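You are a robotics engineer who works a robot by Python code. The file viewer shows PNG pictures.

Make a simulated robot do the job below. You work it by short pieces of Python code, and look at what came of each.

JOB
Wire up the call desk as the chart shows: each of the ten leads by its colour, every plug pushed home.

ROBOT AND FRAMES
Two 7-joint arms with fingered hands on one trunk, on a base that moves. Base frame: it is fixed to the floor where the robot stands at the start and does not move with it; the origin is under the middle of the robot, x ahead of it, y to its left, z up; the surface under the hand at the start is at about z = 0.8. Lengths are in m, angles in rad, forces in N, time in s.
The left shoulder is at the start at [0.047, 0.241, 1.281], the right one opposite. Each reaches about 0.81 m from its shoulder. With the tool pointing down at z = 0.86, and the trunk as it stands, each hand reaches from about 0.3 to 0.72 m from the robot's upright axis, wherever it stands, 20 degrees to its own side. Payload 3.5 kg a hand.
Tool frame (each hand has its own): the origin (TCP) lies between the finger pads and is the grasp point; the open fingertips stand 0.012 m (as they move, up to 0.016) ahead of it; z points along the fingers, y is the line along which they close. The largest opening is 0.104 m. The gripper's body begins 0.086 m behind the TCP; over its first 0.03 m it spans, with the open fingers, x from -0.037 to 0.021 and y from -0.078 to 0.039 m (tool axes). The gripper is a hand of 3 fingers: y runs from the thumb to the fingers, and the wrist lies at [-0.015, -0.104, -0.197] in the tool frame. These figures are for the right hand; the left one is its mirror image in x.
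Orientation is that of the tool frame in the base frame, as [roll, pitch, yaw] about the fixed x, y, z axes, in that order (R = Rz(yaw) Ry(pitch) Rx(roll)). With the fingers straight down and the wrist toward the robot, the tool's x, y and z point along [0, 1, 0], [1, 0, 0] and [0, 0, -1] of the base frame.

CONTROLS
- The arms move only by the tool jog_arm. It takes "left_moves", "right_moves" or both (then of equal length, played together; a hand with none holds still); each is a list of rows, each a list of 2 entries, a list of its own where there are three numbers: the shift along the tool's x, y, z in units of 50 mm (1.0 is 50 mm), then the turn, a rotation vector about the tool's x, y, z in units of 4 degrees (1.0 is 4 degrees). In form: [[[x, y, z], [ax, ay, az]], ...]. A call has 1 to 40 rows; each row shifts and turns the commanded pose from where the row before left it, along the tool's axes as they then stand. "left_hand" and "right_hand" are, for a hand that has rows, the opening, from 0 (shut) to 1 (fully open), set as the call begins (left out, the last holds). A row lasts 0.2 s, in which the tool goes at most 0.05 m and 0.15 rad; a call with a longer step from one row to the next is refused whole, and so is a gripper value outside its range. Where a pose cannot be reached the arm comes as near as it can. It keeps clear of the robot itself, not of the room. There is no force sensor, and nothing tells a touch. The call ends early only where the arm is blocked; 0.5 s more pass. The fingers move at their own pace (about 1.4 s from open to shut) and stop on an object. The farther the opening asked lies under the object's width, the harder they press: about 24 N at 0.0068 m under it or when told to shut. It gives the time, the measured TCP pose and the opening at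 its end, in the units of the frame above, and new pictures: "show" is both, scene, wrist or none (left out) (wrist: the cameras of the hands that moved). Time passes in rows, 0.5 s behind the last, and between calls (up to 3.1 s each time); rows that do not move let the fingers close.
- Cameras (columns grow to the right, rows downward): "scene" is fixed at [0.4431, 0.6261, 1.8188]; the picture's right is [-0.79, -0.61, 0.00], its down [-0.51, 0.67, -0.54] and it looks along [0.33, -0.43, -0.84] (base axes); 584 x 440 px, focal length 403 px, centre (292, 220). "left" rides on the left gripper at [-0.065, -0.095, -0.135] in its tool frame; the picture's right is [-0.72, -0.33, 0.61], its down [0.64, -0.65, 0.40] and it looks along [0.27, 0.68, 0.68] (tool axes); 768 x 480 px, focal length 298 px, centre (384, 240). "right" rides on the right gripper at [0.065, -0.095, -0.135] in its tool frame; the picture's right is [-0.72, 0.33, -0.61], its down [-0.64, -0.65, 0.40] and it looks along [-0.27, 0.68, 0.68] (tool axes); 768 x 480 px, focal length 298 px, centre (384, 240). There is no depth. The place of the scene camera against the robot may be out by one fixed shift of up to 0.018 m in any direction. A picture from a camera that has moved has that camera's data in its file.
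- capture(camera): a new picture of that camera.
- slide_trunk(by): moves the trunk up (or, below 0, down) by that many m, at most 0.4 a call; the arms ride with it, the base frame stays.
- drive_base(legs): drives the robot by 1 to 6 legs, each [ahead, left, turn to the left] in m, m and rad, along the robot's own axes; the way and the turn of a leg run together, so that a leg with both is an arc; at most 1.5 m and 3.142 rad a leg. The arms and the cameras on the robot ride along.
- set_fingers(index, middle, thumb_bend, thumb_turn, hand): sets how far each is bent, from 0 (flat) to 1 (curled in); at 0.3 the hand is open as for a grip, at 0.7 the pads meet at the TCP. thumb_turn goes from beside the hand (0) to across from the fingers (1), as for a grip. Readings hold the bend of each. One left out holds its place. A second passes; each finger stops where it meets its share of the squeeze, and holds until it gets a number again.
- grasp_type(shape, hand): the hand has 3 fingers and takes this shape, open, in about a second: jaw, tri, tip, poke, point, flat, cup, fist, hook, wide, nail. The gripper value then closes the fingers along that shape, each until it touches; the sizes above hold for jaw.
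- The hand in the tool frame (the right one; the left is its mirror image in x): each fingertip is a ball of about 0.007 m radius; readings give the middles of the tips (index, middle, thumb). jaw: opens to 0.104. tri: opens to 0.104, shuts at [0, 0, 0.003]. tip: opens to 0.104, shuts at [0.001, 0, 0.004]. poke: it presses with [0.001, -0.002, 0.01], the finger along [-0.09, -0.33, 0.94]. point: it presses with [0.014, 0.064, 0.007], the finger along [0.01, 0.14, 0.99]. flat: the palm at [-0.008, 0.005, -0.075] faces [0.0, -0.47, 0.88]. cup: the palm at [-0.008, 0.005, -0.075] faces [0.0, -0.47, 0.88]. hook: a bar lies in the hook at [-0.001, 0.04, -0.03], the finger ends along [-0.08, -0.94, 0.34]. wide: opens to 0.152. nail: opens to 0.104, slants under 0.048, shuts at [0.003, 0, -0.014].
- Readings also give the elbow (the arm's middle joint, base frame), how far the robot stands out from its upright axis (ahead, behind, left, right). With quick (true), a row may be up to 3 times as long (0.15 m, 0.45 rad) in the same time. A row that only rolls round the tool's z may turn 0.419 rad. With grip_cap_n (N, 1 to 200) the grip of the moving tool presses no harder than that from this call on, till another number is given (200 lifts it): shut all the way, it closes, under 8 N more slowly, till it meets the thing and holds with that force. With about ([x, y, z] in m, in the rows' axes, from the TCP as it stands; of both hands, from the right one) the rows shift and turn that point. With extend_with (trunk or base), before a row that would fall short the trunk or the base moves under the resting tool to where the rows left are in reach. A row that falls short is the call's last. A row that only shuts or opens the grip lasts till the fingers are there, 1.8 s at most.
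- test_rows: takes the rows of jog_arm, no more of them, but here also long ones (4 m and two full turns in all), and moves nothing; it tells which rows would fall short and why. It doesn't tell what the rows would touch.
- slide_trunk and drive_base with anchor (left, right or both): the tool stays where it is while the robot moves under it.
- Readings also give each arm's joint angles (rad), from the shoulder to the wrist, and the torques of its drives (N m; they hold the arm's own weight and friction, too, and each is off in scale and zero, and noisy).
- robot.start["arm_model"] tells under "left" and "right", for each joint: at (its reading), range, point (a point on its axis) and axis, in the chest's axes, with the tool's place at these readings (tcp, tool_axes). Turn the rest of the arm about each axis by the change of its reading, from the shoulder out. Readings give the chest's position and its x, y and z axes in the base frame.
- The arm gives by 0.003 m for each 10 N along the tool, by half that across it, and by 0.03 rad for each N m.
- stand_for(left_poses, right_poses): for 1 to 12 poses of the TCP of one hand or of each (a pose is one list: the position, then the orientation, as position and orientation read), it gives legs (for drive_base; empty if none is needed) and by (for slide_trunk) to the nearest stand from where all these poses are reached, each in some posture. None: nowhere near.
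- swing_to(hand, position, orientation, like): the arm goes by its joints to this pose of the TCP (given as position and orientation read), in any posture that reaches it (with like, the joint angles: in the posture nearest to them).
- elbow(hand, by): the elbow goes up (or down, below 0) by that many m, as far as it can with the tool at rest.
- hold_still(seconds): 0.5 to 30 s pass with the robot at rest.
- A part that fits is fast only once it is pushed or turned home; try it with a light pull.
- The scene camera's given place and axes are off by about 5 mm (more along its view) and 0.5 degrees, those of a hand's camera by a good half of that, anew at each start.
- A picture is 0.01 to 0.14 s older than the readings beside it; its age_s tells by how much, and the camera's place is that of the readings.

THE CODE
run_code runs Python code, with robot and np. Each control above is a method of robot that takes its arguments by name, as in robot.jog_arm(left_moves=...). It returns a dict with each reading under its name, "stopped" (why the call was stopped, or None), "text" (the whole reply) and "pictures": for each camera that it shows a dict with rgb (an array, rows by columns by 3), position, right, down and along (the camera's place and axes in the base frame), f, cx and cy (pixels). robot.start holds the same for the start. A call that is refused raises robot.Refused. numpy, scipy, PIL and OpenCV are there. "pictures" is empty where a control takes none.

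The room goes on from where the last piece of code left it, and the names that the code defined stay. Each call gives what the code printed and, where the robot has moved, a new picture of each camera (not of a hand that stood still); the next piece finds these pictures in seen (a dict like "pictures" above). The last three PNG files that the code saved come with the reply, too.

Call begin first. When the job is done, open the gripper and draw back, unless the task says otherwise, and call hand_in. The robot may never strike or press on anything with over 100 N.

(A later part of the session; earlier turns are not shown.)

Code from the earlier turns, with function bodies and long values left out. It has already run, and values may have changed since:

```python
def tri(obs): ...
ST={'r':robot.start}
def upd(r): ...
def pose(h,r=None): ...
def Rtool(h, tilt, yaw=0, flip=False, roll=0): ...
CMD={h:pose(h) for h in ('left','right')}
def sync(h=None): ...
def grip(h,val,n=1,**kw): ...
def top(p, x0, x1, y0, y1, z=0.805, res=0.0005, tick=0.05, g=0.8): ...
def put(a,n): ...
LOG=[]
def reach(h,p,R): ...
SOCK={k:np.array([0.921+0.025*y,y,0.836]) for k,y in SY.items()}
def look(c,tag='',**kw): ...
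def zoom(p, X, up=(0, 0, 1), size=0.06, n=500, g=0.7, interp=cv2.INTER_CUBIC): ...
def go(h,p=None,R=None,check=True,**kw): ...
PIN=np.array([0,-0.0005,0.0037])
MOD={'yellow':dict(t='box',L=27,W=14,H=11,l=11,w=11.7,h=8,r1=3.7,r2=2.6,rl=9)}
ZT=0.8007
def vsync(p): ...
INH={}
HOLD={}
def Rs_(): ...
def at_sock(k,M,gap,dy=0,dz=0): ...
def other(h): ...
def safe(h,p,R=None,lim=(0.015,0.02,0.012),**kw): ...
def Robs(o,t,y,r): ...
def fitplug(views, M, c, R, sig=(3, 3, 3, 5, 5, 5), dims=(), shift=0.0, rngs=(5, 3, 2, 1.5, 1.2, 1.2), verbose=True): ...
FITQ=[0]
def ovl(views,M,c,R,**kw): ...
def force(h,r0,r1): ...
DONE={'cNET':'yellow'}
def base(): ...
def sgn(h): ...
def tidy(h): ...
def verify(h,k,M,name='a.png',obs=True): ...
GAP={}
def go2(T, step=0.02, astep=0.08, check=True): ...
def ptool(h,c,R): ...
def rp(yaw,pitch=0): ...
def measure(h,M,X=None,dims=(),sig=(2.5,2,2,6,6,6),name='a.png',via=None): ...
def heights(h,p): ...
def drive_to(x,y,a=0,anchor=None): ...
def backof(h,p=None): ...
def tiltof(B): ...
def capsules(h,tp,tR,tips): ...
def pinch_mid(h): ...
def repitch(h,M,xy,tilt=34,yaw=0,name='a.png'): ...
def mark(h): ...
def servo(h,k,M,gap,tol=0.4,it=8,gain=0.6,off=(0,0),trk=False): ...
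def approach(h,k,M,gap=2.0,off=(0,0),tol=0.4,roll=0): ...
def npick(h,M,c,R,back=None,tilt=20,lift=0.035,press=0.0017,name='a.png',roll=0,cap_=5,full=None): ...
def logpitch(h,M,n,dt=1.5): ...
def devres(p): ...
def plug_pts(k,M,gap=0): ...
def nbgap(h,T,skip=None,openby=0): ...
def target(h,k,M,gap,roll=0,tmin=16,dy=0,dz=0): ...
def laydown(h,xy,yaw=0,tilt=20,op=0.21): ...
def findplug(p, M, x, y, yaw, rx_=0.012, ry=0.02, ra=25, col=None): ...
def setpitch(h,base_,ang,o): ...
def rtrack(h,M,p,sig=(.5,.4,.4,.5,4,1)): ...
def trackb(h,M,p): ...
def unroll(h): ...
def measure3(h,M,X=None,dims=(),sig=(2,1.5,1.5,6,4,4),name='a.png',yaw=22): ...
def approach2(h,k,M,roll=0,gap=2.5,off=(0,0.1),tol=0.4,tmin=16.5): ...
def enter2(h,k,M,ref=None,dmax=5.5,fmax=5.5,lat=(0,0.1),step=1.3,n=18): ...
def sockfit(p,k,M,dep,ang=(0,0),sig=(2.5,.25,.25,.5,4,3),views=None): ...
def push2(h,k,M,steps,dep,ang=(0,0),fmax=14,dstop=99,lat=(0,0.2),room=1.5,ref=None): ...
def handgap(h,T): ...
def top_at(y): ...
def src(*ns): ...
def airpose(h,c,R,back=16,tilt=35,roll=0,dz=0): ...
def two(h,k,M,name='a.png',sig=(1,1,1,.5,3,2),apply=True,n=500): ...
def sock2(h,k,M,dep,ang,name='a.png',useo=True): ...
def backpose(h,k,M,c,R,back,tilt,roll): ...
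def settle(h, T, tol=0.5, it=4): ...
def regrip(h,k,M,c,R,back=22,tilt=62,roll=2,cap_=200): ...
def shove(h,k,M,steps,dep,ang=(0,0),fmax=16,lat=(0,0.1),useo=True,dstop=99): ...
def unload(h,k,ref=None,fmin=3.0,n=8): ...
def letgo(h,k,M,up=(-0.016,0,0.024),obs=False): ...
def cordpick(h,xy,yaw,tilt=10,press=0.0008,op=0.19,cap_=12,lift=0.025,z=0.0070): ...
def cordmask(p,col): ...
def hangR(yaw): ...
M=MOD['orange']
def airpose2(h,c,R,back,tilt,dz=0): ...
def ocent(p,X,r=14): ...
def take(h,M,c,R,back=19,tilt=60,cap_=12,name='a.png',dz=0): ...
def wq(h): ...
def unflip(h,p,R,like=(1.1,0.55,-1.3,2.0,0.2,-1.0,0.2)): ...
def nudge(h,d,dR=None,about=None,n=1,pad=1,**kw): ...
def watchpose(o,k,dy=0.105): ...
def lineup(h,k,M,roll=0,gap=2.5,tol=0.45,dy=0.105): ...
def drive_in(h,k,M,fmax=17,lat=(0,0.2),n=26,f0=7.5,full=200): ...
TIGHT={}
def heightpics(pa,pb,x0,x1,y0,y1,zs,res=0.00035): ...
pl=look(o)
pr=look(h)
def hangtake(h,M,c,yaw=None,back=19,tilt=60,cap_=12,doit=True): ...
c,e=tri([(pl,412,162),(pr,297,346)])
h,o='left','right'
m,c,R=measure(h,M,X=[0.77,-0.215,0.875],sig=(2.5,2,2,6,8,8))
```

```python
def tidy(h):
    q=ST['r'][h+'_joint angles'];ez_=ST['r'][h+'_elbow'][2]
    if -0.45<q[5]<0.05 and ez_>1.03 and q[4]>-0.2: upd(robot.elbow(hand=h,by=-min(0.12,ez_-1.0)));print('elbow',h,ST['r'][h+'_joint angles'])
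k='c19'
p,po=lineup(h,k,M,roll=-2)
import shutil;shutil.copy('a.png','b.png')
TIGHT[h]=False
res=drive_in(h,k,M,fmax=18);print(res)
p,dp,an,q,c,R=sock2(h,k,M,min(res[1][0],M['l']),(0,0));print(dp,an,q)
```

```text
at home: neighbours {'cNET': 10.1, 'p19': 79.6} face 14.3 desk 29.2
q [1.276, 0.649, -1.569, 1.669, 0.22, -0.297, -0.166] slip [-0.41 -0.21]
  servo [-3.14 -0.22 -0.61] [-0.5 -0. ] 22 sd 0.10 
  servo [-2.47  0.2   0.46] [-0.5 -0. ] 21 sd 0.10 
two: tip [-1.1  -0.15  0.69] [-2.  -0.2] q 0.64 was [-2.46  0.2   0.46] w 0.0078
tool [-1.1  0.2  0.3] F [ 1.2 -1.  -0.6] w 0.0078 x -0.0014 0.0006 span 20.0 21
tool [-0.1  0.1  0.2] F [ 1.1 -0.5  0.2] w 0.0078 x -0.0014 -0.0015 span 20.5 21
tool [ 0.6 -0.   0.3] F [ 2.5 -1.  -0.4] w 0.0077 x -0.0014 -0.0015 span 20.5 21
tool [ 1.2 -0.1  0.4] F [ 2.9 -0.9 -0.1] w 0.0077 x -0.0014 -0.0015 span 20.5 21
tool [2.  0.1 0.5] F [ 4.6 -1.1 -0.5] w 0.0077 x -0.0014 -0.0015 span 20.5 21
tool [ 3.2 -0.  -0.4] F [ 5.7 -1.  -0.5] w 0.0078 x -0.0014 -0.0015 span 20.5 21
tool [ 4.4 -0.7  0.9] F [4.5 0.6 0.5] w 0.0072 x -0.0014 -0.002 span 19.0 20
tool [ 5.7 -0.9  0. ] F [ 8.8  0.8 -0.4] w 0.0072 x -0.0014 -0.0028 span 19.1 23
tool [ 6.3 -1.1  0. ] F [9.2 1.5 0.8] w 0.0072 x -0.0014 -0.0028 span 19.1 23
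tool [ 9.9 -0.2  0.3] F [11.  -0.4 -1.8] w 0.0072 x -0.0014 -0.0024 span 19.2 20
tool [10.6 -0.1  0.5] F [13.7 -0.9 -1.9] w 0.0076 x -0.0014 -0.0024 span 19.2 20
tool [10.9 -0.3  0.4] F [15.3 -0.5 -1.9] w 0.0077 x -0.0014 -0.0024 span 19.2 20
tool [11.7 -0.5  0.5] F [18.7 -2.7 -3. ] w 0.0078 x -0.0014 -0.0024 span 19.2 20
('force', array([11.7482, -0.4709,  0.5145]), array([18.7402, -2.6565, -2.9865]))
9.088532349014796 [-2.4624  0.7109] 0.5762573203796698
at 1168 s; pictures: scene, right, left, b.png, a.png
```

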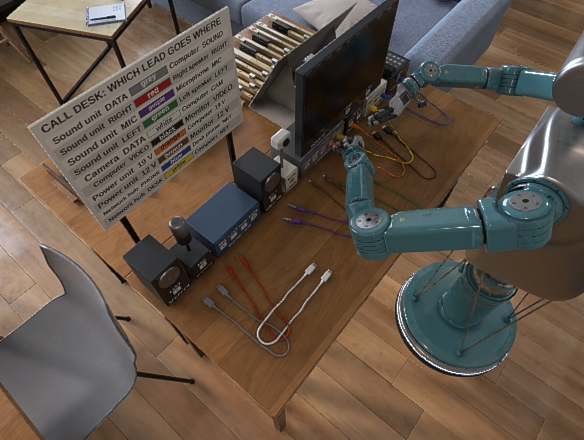

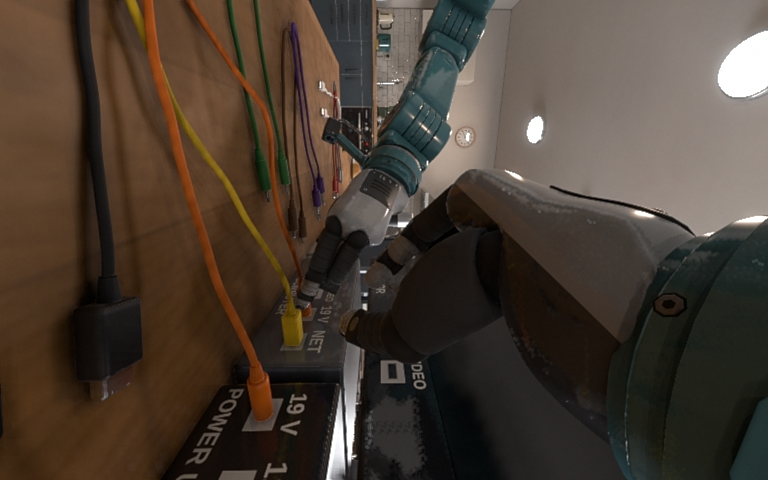

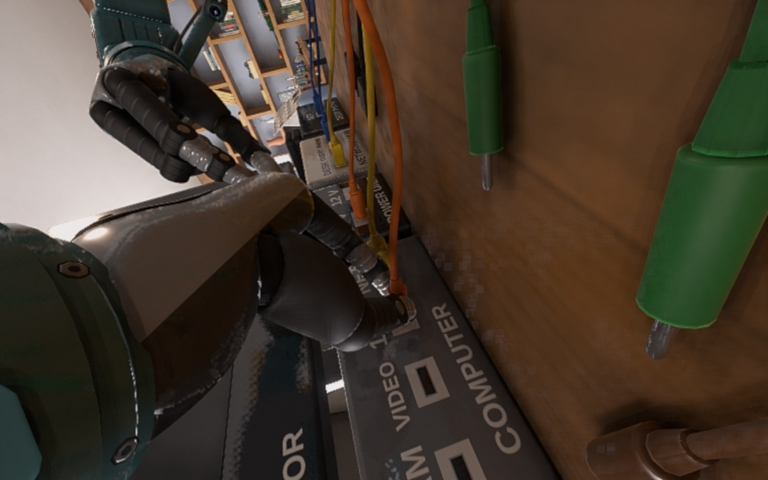

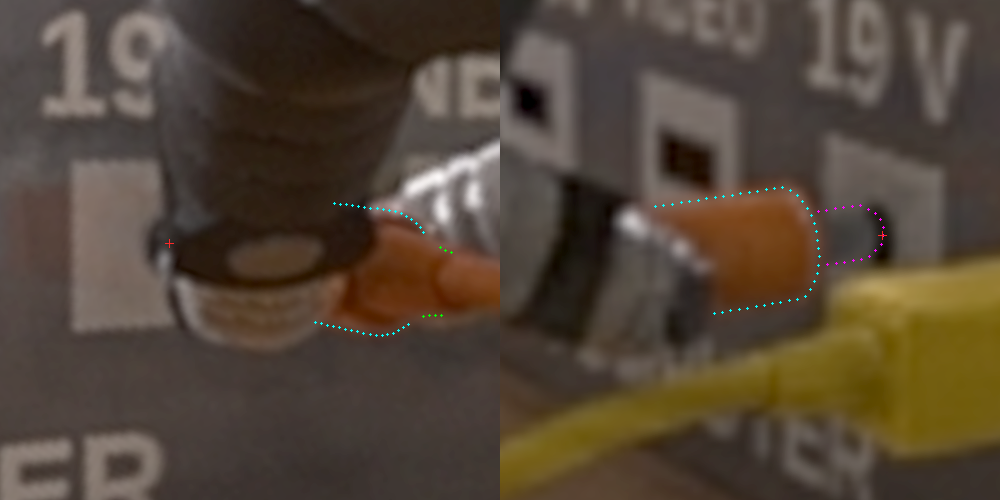

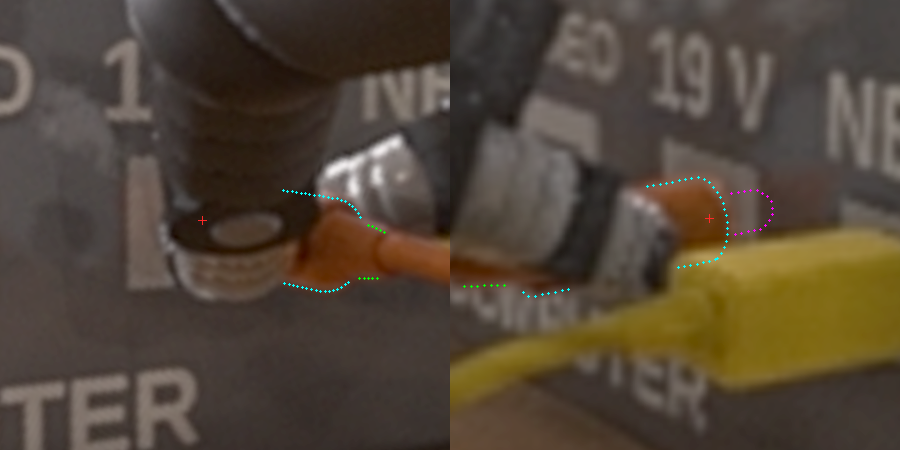

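```python
def letgo(h,k,M,up=None,obs=False,fmin=7):
    unload(h,k,fmin=fmin);HOLD.pop(h,None);TIGHT[h]=False;grip(h,(M['W']+8)/104,n=4,grip_cap_n=200);p=look(h)
    if p['nk']>=8:vsync(p)
    else:sync(h)
    go(h,CMD[h][0]+np.array(up if up is not None else [-0.02,sgn(h)*0.012,0.035]),step=0.008,check=False,pad=1)
    g=verify(h,k,M,obs=obs);GAP[k]=g;return g
g=letgo(h,k,M);DONE[k]='orange';shutil.copy('a.png','b.png')
def repress(h,k,M,back=20,tilt=60,roll=0,fmax=18,watch=True):
    o=other(h)
    if watch:safe(o,*watchpose(o,k),lim=(0.010,0.018,0.006))
    c=at_sock(k,M,-M['l']+0.5);R=Rs_();p=regrip(h,k,M,c,R,back=back,tilt=tilt,roll=roll)
    dep,ang,F=shove(h,k,M,[2.5]*10,M['l']-0.5,(0,0),fmax=fmax,useo=watch);return letgo(h,k,M)
safe(h,[0.80,-0.13,0.93],Robs(h,50,-10,-10))
safe(o,[0.82,-0.34,0.90],Robs(o,55,0,0),lim=(0.010,0.012,0.006));print(ST['r']['right_joint angles'])
repress('right','p19',M,roll=-5)
```

```text
unload [18.7 -2.7 -3. ]
  unload [10.7  0.4 -1.8]
c19 tip rel mm (in,left,up) [8.99 0.04 0.24] roll,pitch(down+),yaw [ 0.  -2.4 -0.1]
GAP 0.51 q 0.66 42 32
[0.972, 0.738, -1.068, 2.051, -2.588, 0.75, 2.532]
err [-0.  -0.5  0.2] 29
w 0.0058 [0.0013, 0.0083, 0.0044] [0.0003, -0.0118, 0.0028]
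pinch [-20.8   0.2   0.8] depth 9.2 [-1.4  1.5] q 0.52 F [ 3.9 -0.5  0.6] w 0.0058 x 0.0013 0.0003 span 20.1
pinch [-20.2   0.4   0.1] depth 9.2 [-3.1  1.9] q 0.51 F [ 9.1  0.2 -0.4] w 0.0058 x 0.0013 0.0009 span 20.4
pinch [-19.4   1.    0.5] depth 9.6 [-2.3  0.6] q 0.57 F [16.5  2.7 -3. ] w 0.0059 x 0.0013 0.0009 span 20.4
pinch [-19.    0.9   0.4] depth 9.4 [-1.9  0.3] q 0.54 F [16.7  0.5 -1.7] w 0.0061 x 0.0013 0.0011 span 18.9
pinch [-18.4   0.9   0.3] depth 9.5 [-2.2 -0. ] q 0.55 F [21.9  0.5 -3.1] w 0.0062 x 0.0013 0.0011 span 18.9
  unload [21.9  0.5 -3.1]
  unload [14.6  1.4 -3.4]
p19 tip rel mm (in,left,up) [ 9.18  0.05 -0.09] roll,pitch(down+),yaw [-0.  -0.3  0.2]
GAP 0.32 q 0.62 39 23
at 1192 s; pictures: scene, right, left, b.png, a.png
```

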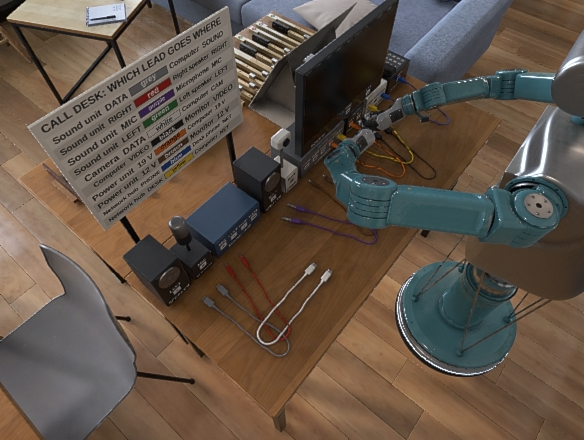

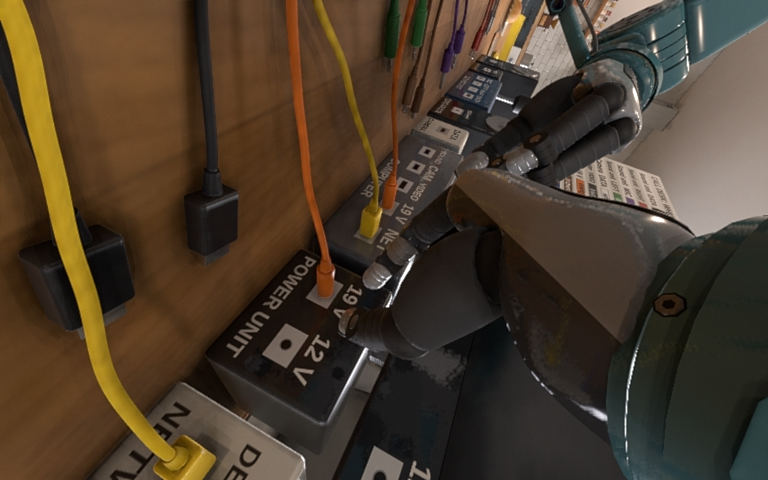

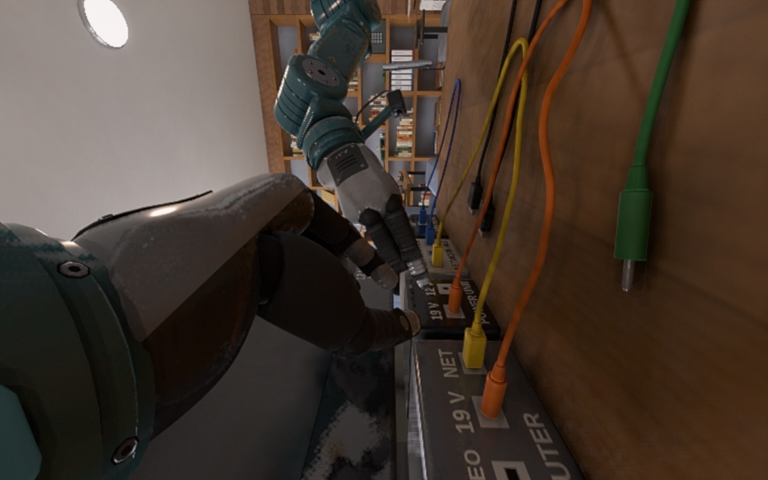

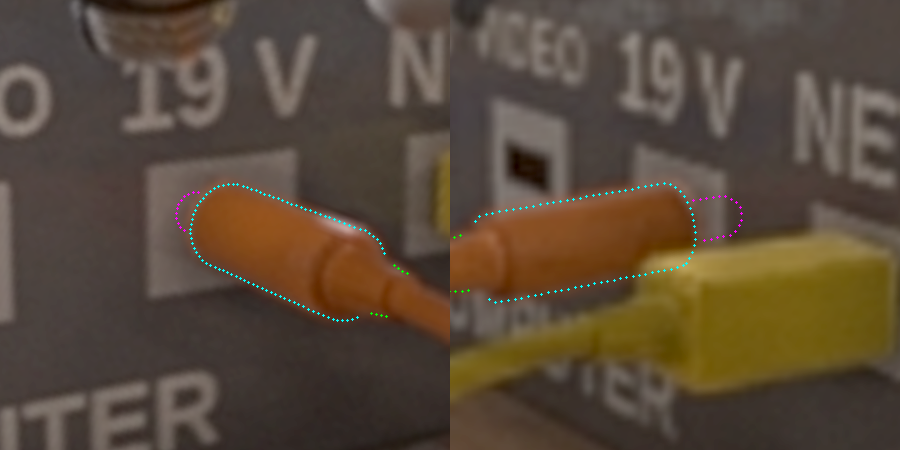

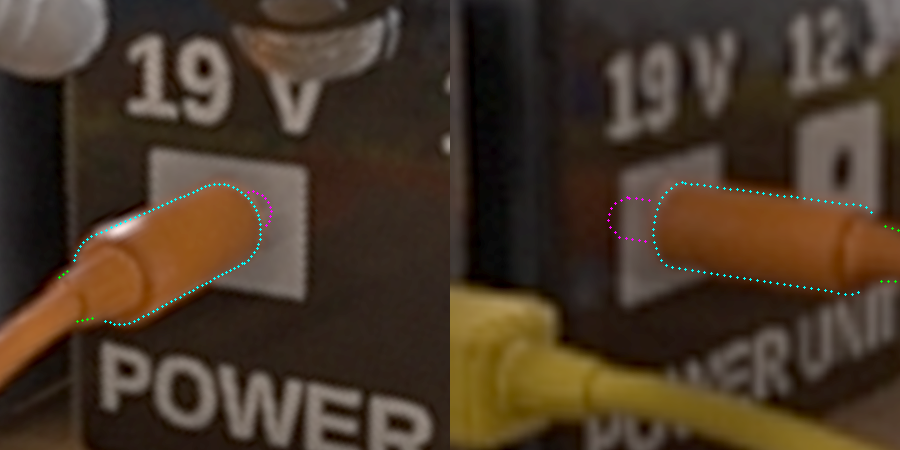

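```python
h,o='right','left'
safe(o,[0.78,-0.10,0.95],Robs(o,40,0,0),lim=(0.010,0.012,0.006))
V=[look(h)]
safe(h,[0.865,-0.345,0.875],Rtool(h,35,yaw=10),lim=(0.010,0.012,0.006),pad=1);V.append(look(h))
safe(h,[0.875,-0.30,0.875],Rtool(h,20,yaw=0),lim=(0.004,0.012,0.006),pad=1);V.append(look(h))
print([v['nk'] for v in V],ST['r']['right_joint angles'])
X=[0.825,-0.355,ZT+0.006]
put(np.hstack([zoom(v,X,size=0.07,n=500,g=0.5)['rgb'] for v in V]),'a.png')
put(np.hstack([zoom(V[0],SOCK[k_],size=0.04,n=400,g=0.6)['rgb'] for k_ in('mVIDEO','cVIDEO')]+[zoom(LOG[[q['id'] for q in LOG if q['cam']=='left' and q['r']['clock']<886][-1]],SOCK[k_],size=0.04,n=400,g=0.6)['rgb'] for k_ in('cVIDEO','cCAM')]),'b.png')
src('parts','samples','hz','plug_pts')
```

```text
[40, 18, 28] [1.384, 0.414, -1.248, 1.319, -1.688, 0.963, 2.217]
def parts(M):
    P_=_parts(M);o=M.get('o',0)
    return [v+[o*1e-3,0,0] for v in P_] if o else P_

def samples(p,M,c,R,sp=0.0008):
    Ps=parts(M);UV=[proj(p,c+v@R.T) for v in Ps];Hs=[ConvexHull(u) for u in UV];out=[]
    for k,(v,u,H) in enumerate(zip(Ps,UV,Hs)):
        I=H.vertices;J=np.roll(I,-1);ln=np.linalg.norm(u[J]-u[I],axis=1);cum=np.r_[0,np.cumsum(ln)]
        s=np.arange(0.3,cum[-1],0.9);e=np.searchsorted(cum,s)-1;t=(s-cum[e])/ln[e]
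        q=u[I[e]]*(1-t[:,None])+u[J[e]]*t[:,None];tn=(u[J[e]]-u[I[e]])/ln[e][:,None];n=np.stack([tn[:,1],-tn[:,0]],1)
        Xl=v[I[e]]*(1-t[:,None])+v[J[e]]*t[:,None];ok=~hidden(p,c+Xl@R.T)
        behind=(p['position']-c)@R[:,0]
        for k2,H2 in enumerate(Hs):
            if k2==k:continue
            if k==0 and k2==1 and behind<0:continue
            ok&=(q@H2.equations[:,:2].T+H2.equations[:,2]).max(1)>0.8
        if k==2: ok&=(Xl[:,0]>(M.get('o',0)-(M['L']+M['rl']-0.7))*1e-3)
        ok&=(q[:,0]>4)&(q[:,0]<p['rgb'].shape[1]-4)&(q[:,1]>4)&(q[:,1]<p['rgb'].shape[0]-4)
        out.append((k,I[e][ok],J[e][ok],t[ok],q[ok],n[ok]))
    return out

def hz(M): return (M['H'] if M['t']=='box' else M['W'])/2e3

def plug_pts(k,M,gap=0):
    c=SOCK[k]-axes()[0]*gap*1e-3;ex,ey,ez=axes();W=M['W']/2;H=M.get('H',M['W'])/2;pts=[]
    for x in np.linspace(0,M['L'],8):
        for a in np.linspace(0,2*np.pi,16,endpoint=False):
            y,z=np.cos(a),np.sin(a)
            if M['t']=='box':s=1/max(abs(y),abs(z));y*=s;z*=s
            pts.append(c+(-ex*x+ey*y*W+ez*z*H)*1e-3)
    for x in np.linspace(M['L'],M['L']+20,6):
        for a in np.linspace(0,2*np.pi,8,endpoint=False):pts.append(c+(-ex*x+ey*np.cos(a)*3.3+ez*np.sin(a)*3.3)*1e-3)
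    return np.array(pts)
at 1197 s; pictures: scene, right, left, a.png, b.png
```

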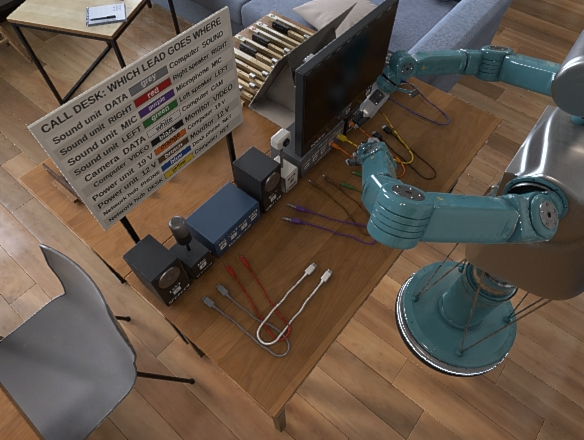

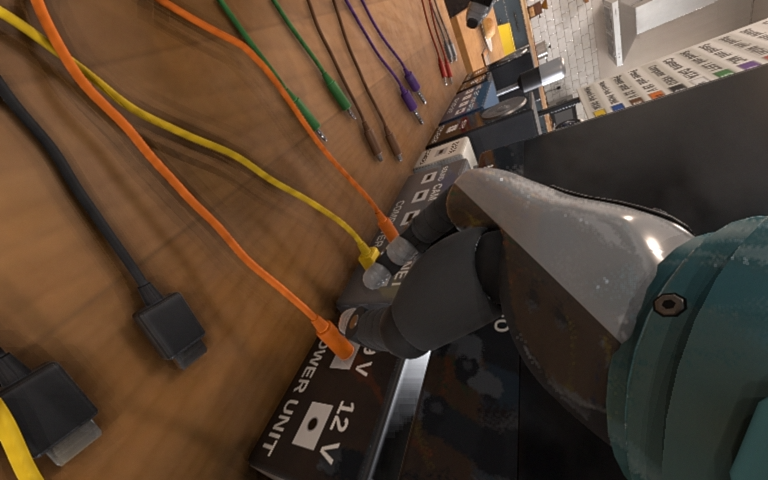

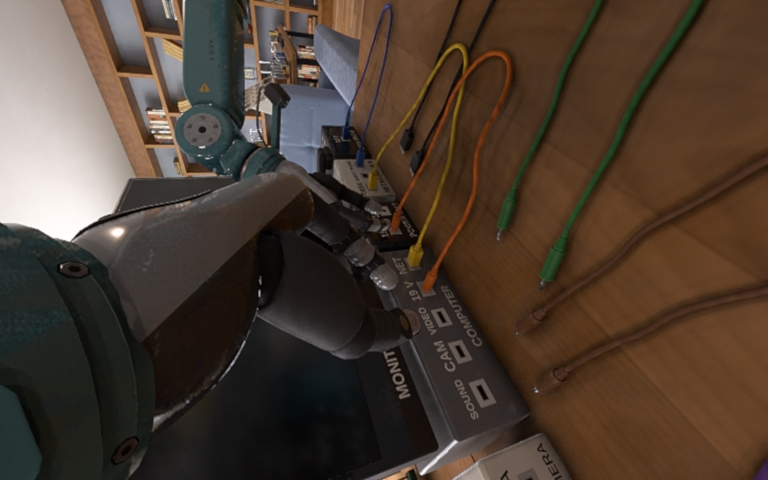

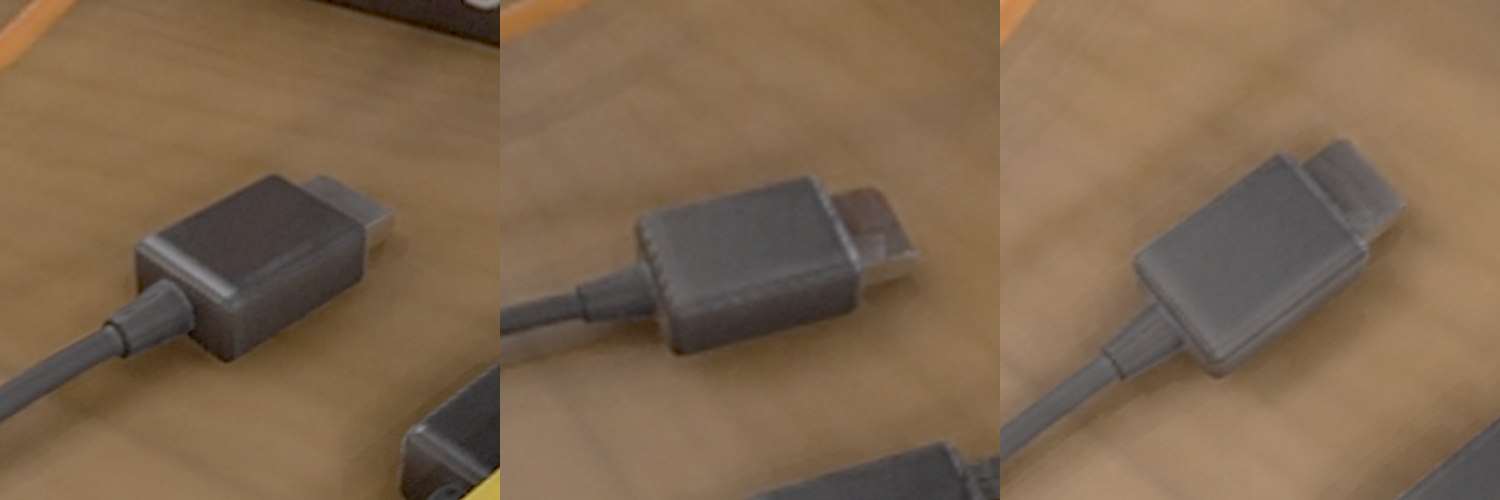

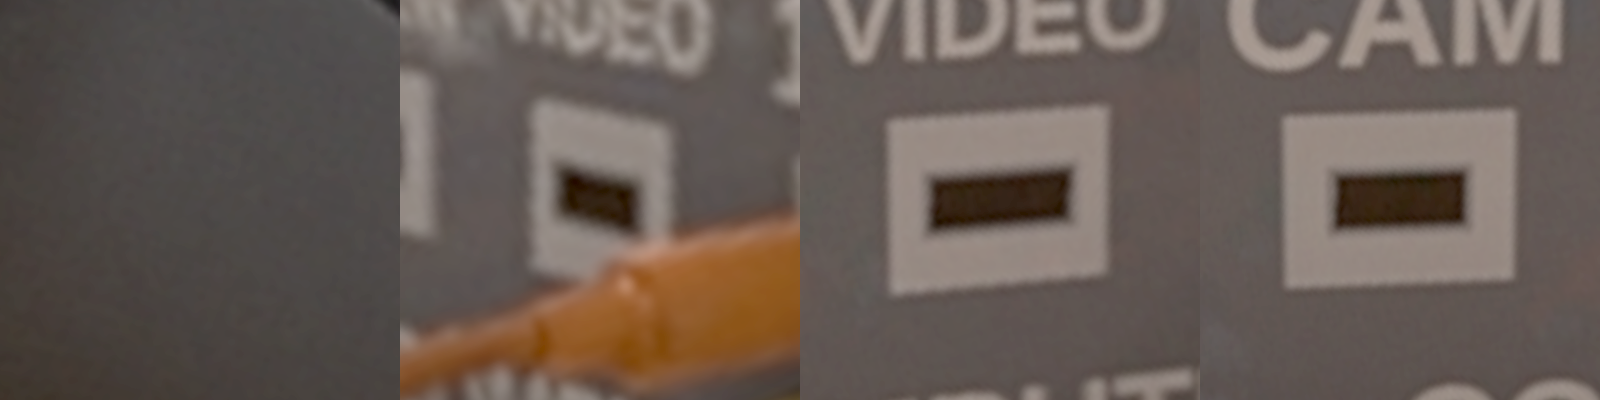

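```python
MOD['black']=dict(t='box',L=28,W=20,H=11,l=9,w=14,h=4.5,r1=3.8,r2=2.6,rl=9.5)
M=MOD['black']
m,c,R=findplug(V[2],M,0.838,-0.359,-14)
m,c,R=fitplug(V,M,c,R,sig=(2,2,.5,1,1.5,3),dims=('L','W','H','l','w','h'),shift=[0.2,0.2,0.2])
m,c,R=fitplug(V,m,c,R,sig=(2,2,.5,1,1.5,3),dims=('L','W','H','l','w','h'),shift=[0.2,0.2,0.2],rngs=(2,1.5,1.2,1.2))
put(ovl(V,m,c,R,n=500,size=0.06,g=0.5),'a.png');print(m,(c[2]-ZT)*1e3)
```

```text
coarse [ 0.839  -0.3613] -24 23.8
fit c [ 0.8367 -0.3601  0.806 ] rpy [  0.6  -1.9 -16.8] n 319 q 0.38 sd [0.1 0.1 0.3 0.9 0.9 0.3] {} sh [0.]
fit c [ 0.8367 -0.36    0.8058] rpy [ -0.4  -0.1 -16.1] n 859 q 0.59 sd [0.2 0.2 0.3 0.6 0.4 0.2] {'L': 27.2, 'W': 19.5, 'H': 10.0, 'l': 9.2, 'w': 14.0, 'h': 4.5} sh [0.2 0.1 0.1]
fit c [ 0.8368 -0.3599  0.8057] rpy [ -0.9   0.2 -16. ] n 859 q 0.59 sd [0.2 0.2 0.3 0.6 0.3 0.2] {'L': 27.2, 'W': 19.4, 'H': 10.1, 'l': 9.2, 'w': 13.9, 'h': 4.7} sh [0.1 0.1 0.1]
{'t': 'box', 'L': np.float64(27.201499402374722), 'W': np.float64(19.405283455288647), 'H': np.float64(10.109714914076084), 'l': np.float64(9.159291704357697), 'w': np.float64(13.928946682941381), 'h': np.float64(4.681415389073923), 'r1': 3.8, 'r2': 2.6, 'rl': 9.5} 5.002497596776845
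at 1197 s; pictures: a.png
```

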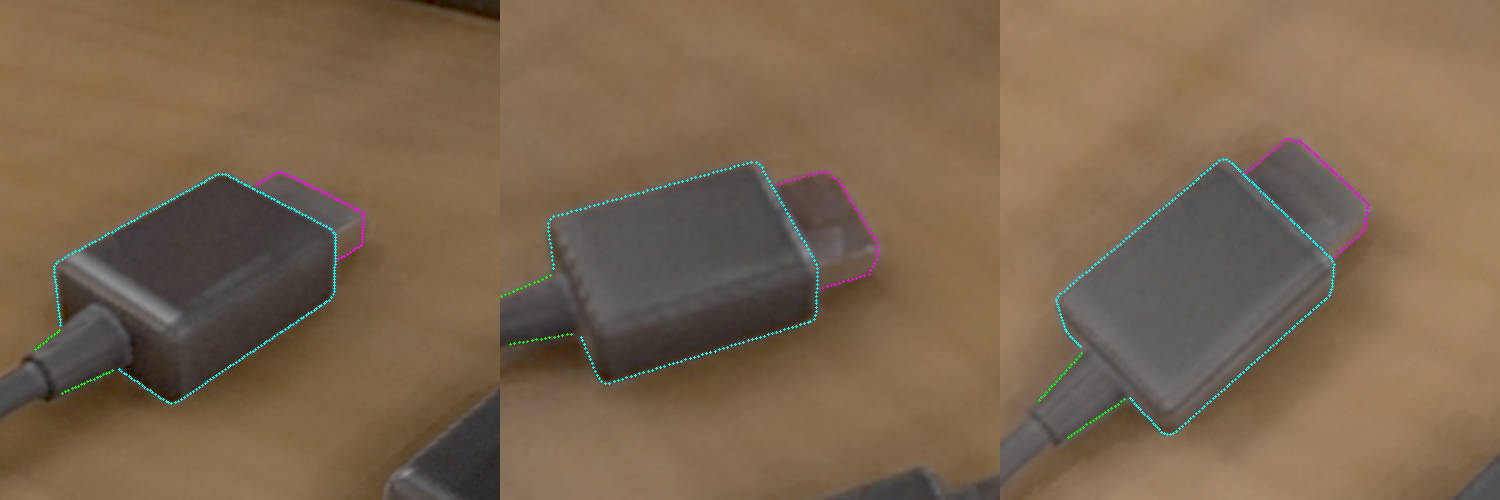

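```python
MOD['black']=dict(t='box',L=27.4,W=19.6,H=10.2,l=9.1,w=13.9,h=4.6,r1=3.8,r2=2.6,rl=9.5);M=MOD['black']
safe(h,[0.80,-0.42,0.96],Rtool(h,30),lim=(0.004,0.012,0.006))
safe(o,[0.78,-0.03,0.98],Rtool(o,35),lim=(0.004,0.012,0.006))
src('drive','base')
drive_to(0.09,-0.20);print(base(),CMD[h][0],pose(h)[0])
unflip(h,np.array([0.60,-0.38,0.99]),Rtool(h,15,yaw=-60),like=(0.8,0.5,-0.6,2.2,0.5,-1.6,0.8))
```

```text
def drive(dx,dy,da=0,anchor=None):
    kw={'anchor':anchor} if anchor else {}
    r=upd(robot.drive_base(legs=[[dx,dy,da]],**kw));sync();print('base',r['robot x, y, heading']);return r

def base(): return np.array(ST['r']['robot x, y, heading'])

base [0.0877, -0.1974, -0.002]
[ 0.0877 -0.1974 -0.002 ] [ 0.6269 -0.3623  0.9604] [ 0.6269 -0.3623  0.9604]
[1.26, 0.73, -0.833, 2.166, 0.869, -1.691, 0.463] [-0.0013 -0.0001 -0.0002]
at 1205 s; pictures: scene, right, left
```

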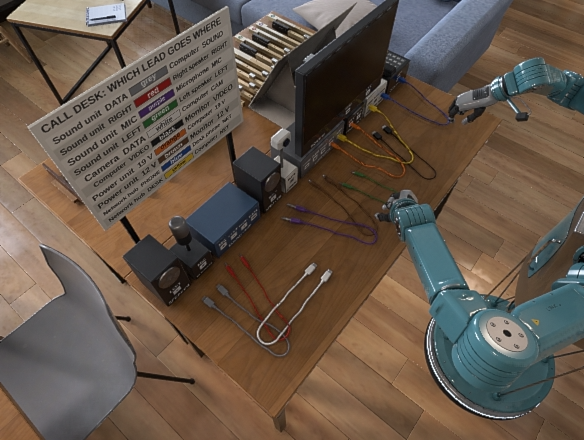

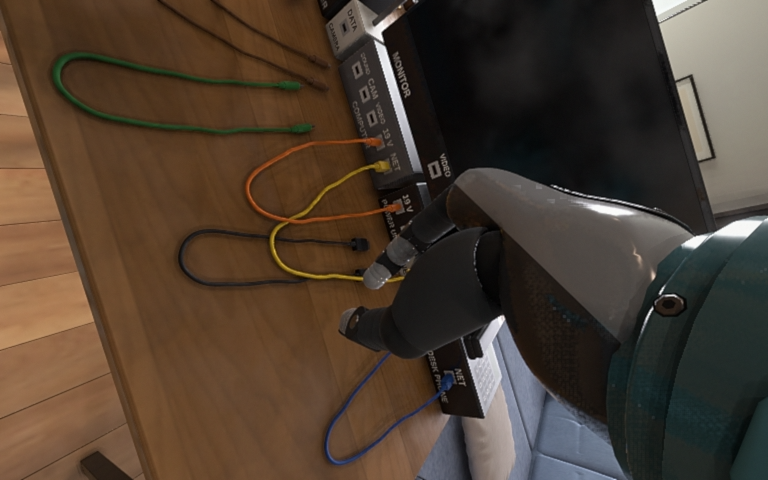

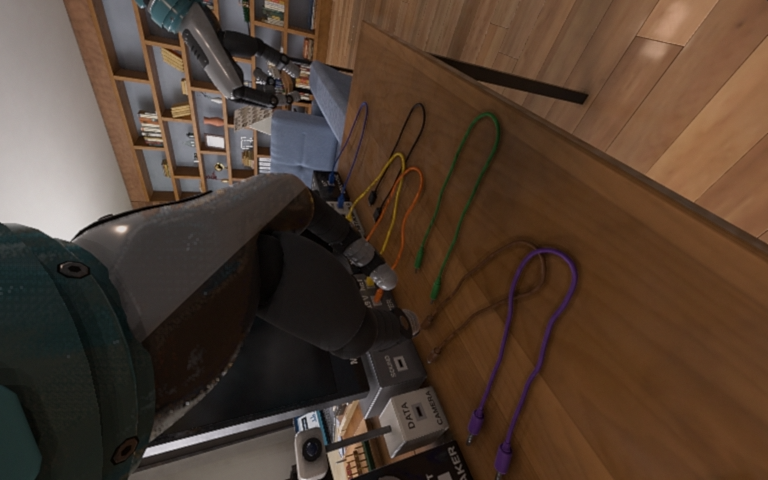

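```python
safe(h,[0.585,-0.33,0.90],Rtool(h,10,yaw=-85),grip=0.3,pad=1);p=look(h);pl=look(o);print(p['nk'],ST['r']['right_joint angles'])
put(np.hstack([top(p,0.72,0.48,-0.14,-0.44,z=ZT+0.002,res=0.0004,tick=0.02),top(pl,0.72,0.48,-0.14,-0.44,z=ZT+0.002,res=0.0004,tick=0.02)]),'a.png')
for x in (0.5,0.45,0.40):print(x,reach(h,[x,-0.318,0.81],Rtool(h,10,yaw=-90))[0])
```

```text
0 [1.1, 0.515, -1.016, 2.126, 0.464, -1.862, 0.951]
0.5 True
0.45 True
0.4 False
at 1208 s; pictures: scene, right, a.png
```

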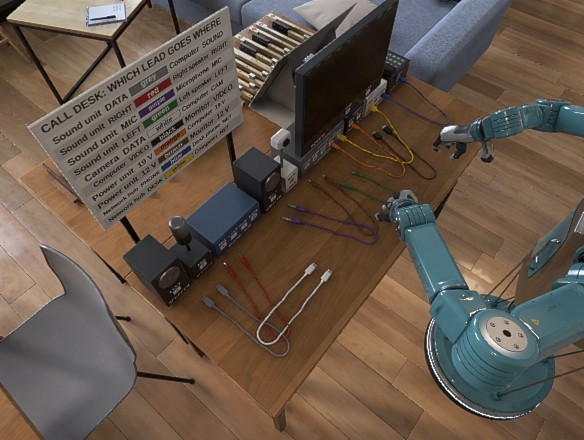

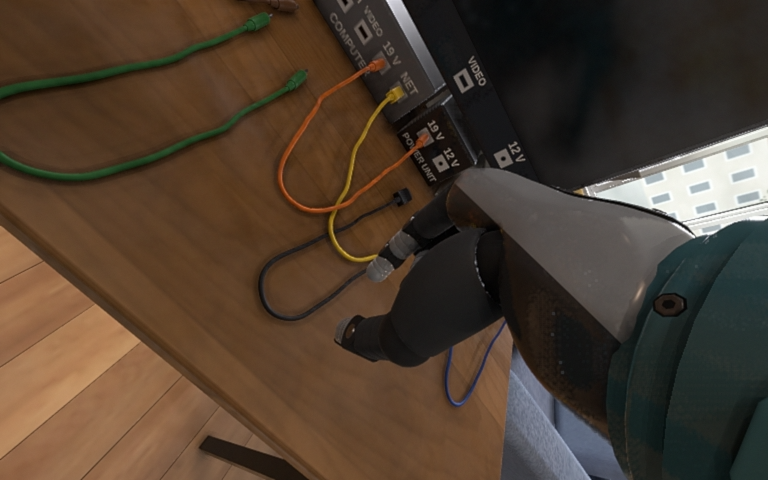

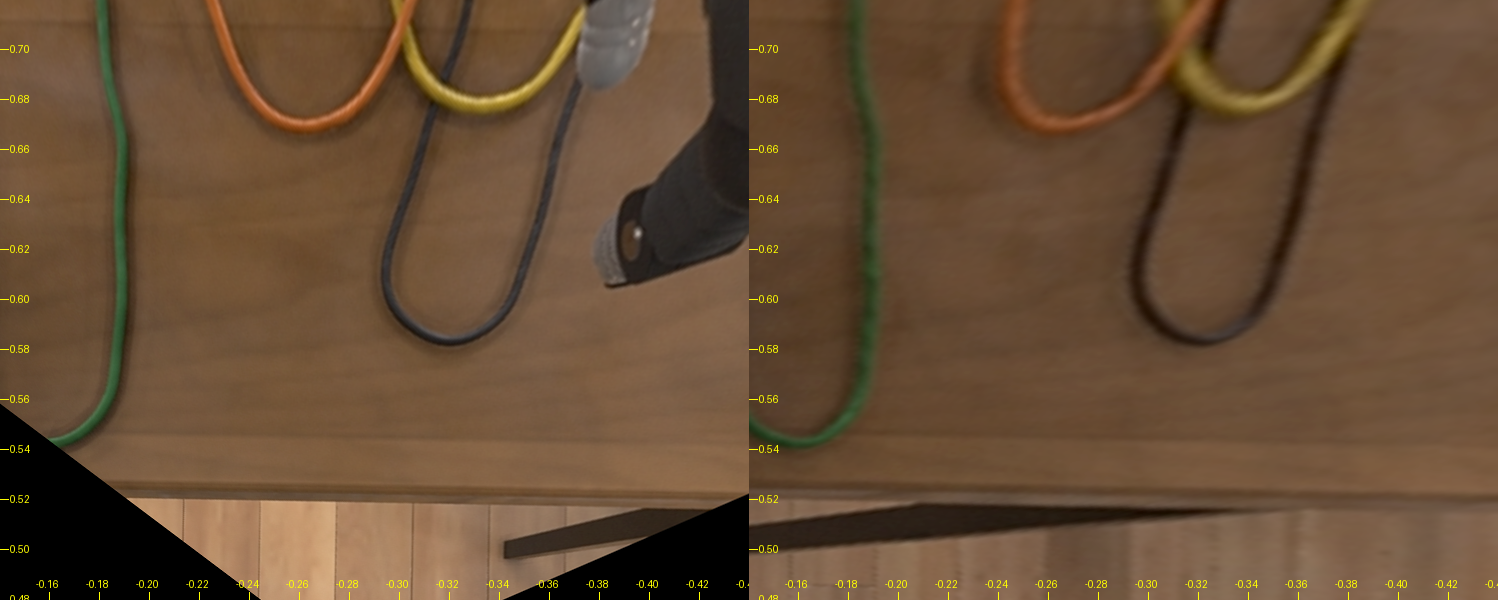

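```python
def loopdrag(h,xy,edge,yaw=None,tilt=10,over=0.028,dy=0.0):
    s=sgn(h);Rg=Rtool(h,tilt,yaw=yaw if yaw is not None else s*90);P=np.array([xy[0]-0.002,xy[1],ZT+0.0084])-Rg@PIN
    safe(h,P+[0,0,0.03],Rg,grip=0.2,pad=1);p0=look(h)
    if p0['nk']>=8:vsync(p0)
    go(h,P+[0,0,0.004],step=0.008,pad=1);p1=look(h);go(h,P,step=0.002,pad=1);p2=look(h);print('h',heights(h,p2),np.round(force(h,p1['r'],p2['r'])[0],1),p2['nk'])
    Q=P+[edge-over-0.0085-(xy[0]-0.002),dy,0];go(h,Q,step=0.006,pad=1);p3=look(h)
    go(h,Q+[0.008,0,-0.0062],step=0.003,pad=1);p4=look(h)
    put(np.hstack([zoom(q,q['tool'][0],size=0.08,n=400)['rgb'] for q in (p2,p3,p4)]),'a.png');return p4
p=loopdrag(h,(0.583,-0.320),0.522,dy=0.012);pl=look(o)
put(zoom(pl,[0.55,-0.31,0.81],size=0.16,n=600)['rgb'],'b.png')
```

```text
h [7.6 8.9] [ 0.9  0.3 -1.6] 0
at 1216 s; pictures: scene, right, a.png, b.png
```

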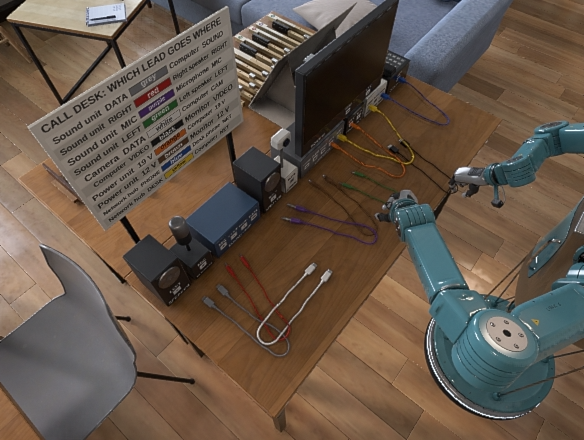

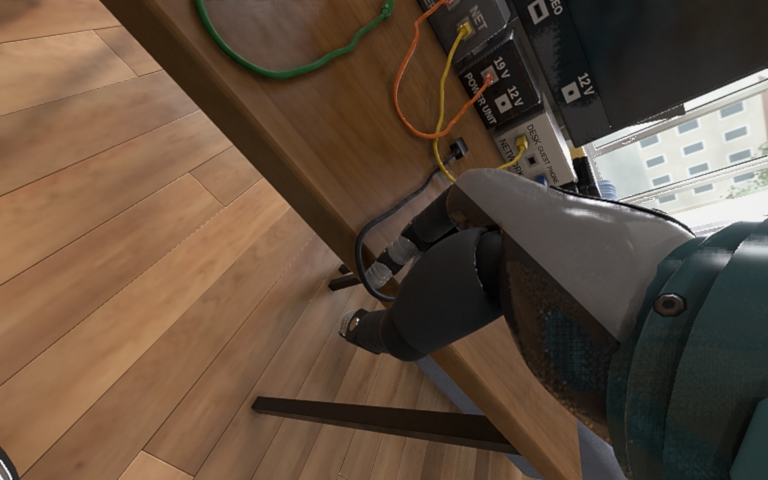

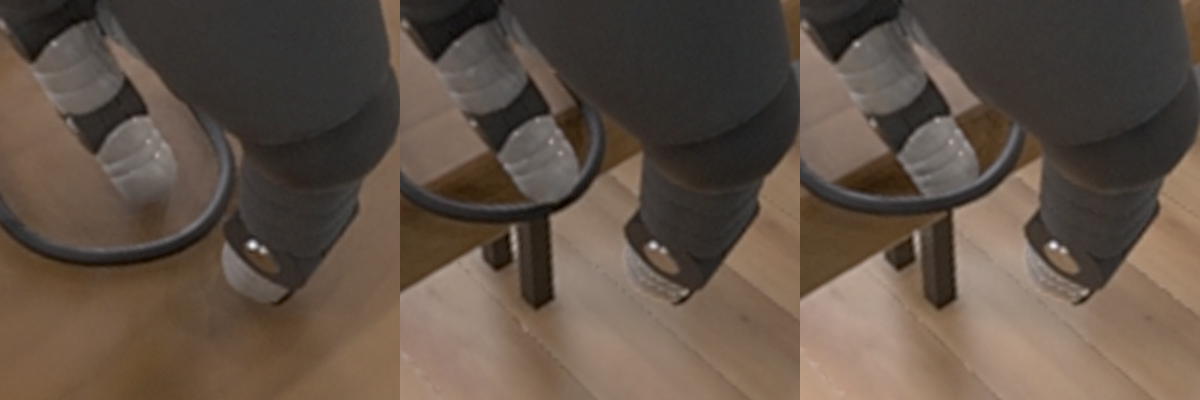

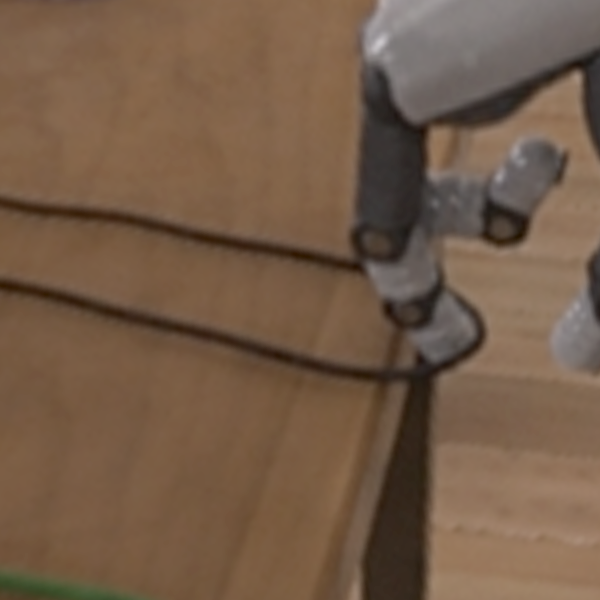

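```python
go(h,CMD[h][0]+[-0.002,0,-0.001],step=0.003)
r=grip(h,0,n=5,grip_cap_n=12);p1=look(h);print(wq(h))
go(h,CMD[h][0]+[-0.015,0.003,0.02],step=0.006,pad=1);p2=look(h);pl=look(o);print(wq(h))
put(np.hstack([zoom(q,q['tool'][0],size=0.08,n=450)['rgb'] for q in (p1,p2)]+[zoom(pl,CMD[h][0],size=0.1,n=450)['rgb']]),'a.png')
```

```text
(0.0, [0.0007, 0.0051, 0.0041], [0.0, -0.0072, 0.0045])
(0.0, [0.0007, 0.0051, 0.0041], [0.0, -0.0072, 0.0045])
at 1220 s; pictures: scene, right, a.png
```

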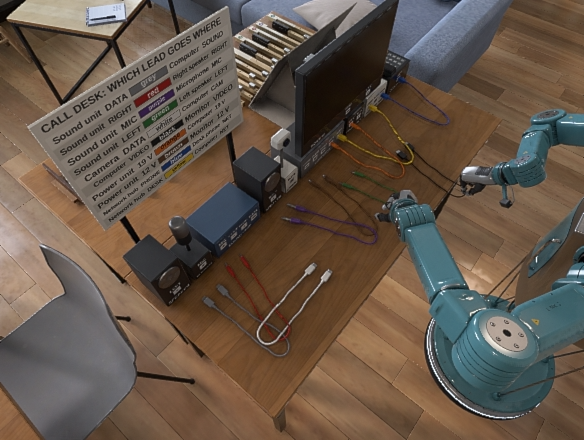

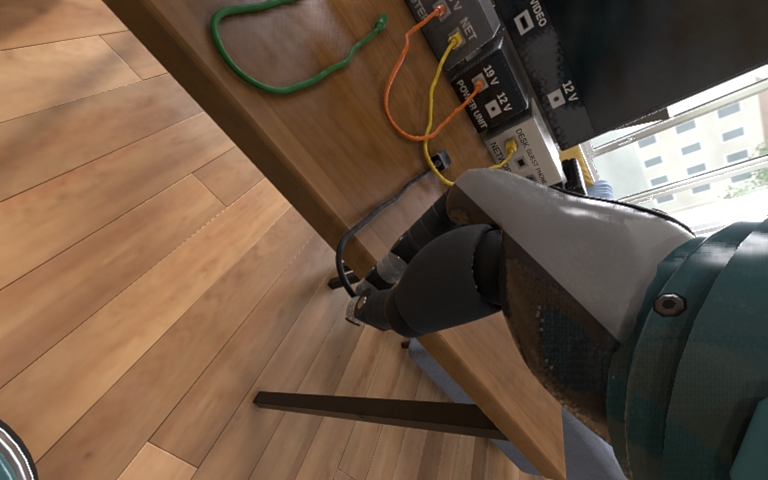

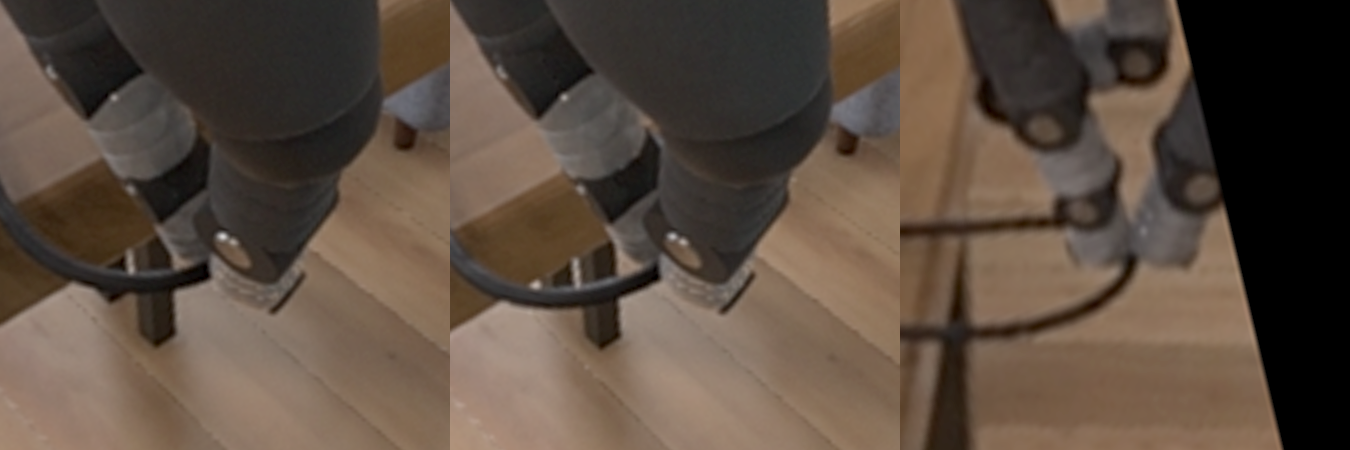

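```python
safe(o,[0.66,-0.14,0.93],Robs(o,30,0,0),pad=1)
pa=look(o)
go(h,[0.445,-0.30,0.85],step=0.006,pad=1);pb=look(o)
ok=reach(h,[0.41,-0.30,0.88],CMD[h][1]);print(ok)
put(np.hstack([top(q,0.80,0.55,-0.20,-0.46,z=ZT+0.004,res=0.0005,tick=0.02) for q in (pa,pb)]),'a.png')
```

```text
(False, 'right hand would fall short: row 1 (row 1: joint 4, 6 at its end (1 is at the shoulder); short by 0.025 m and 0.0 rad; the last pose is in reach with the trunk moved by 0.1 m; with extend_with the robot looks for a place from which the rows are in reach)\nright fingertips at the last pose, as now bent (base frame): [[0.415, -0.3, 0.875], [0.407, -0.299, 0.938], [0.402, -0.301, 0.875]]')
at 1224 s; pictures: scene, right, left, a.png
```

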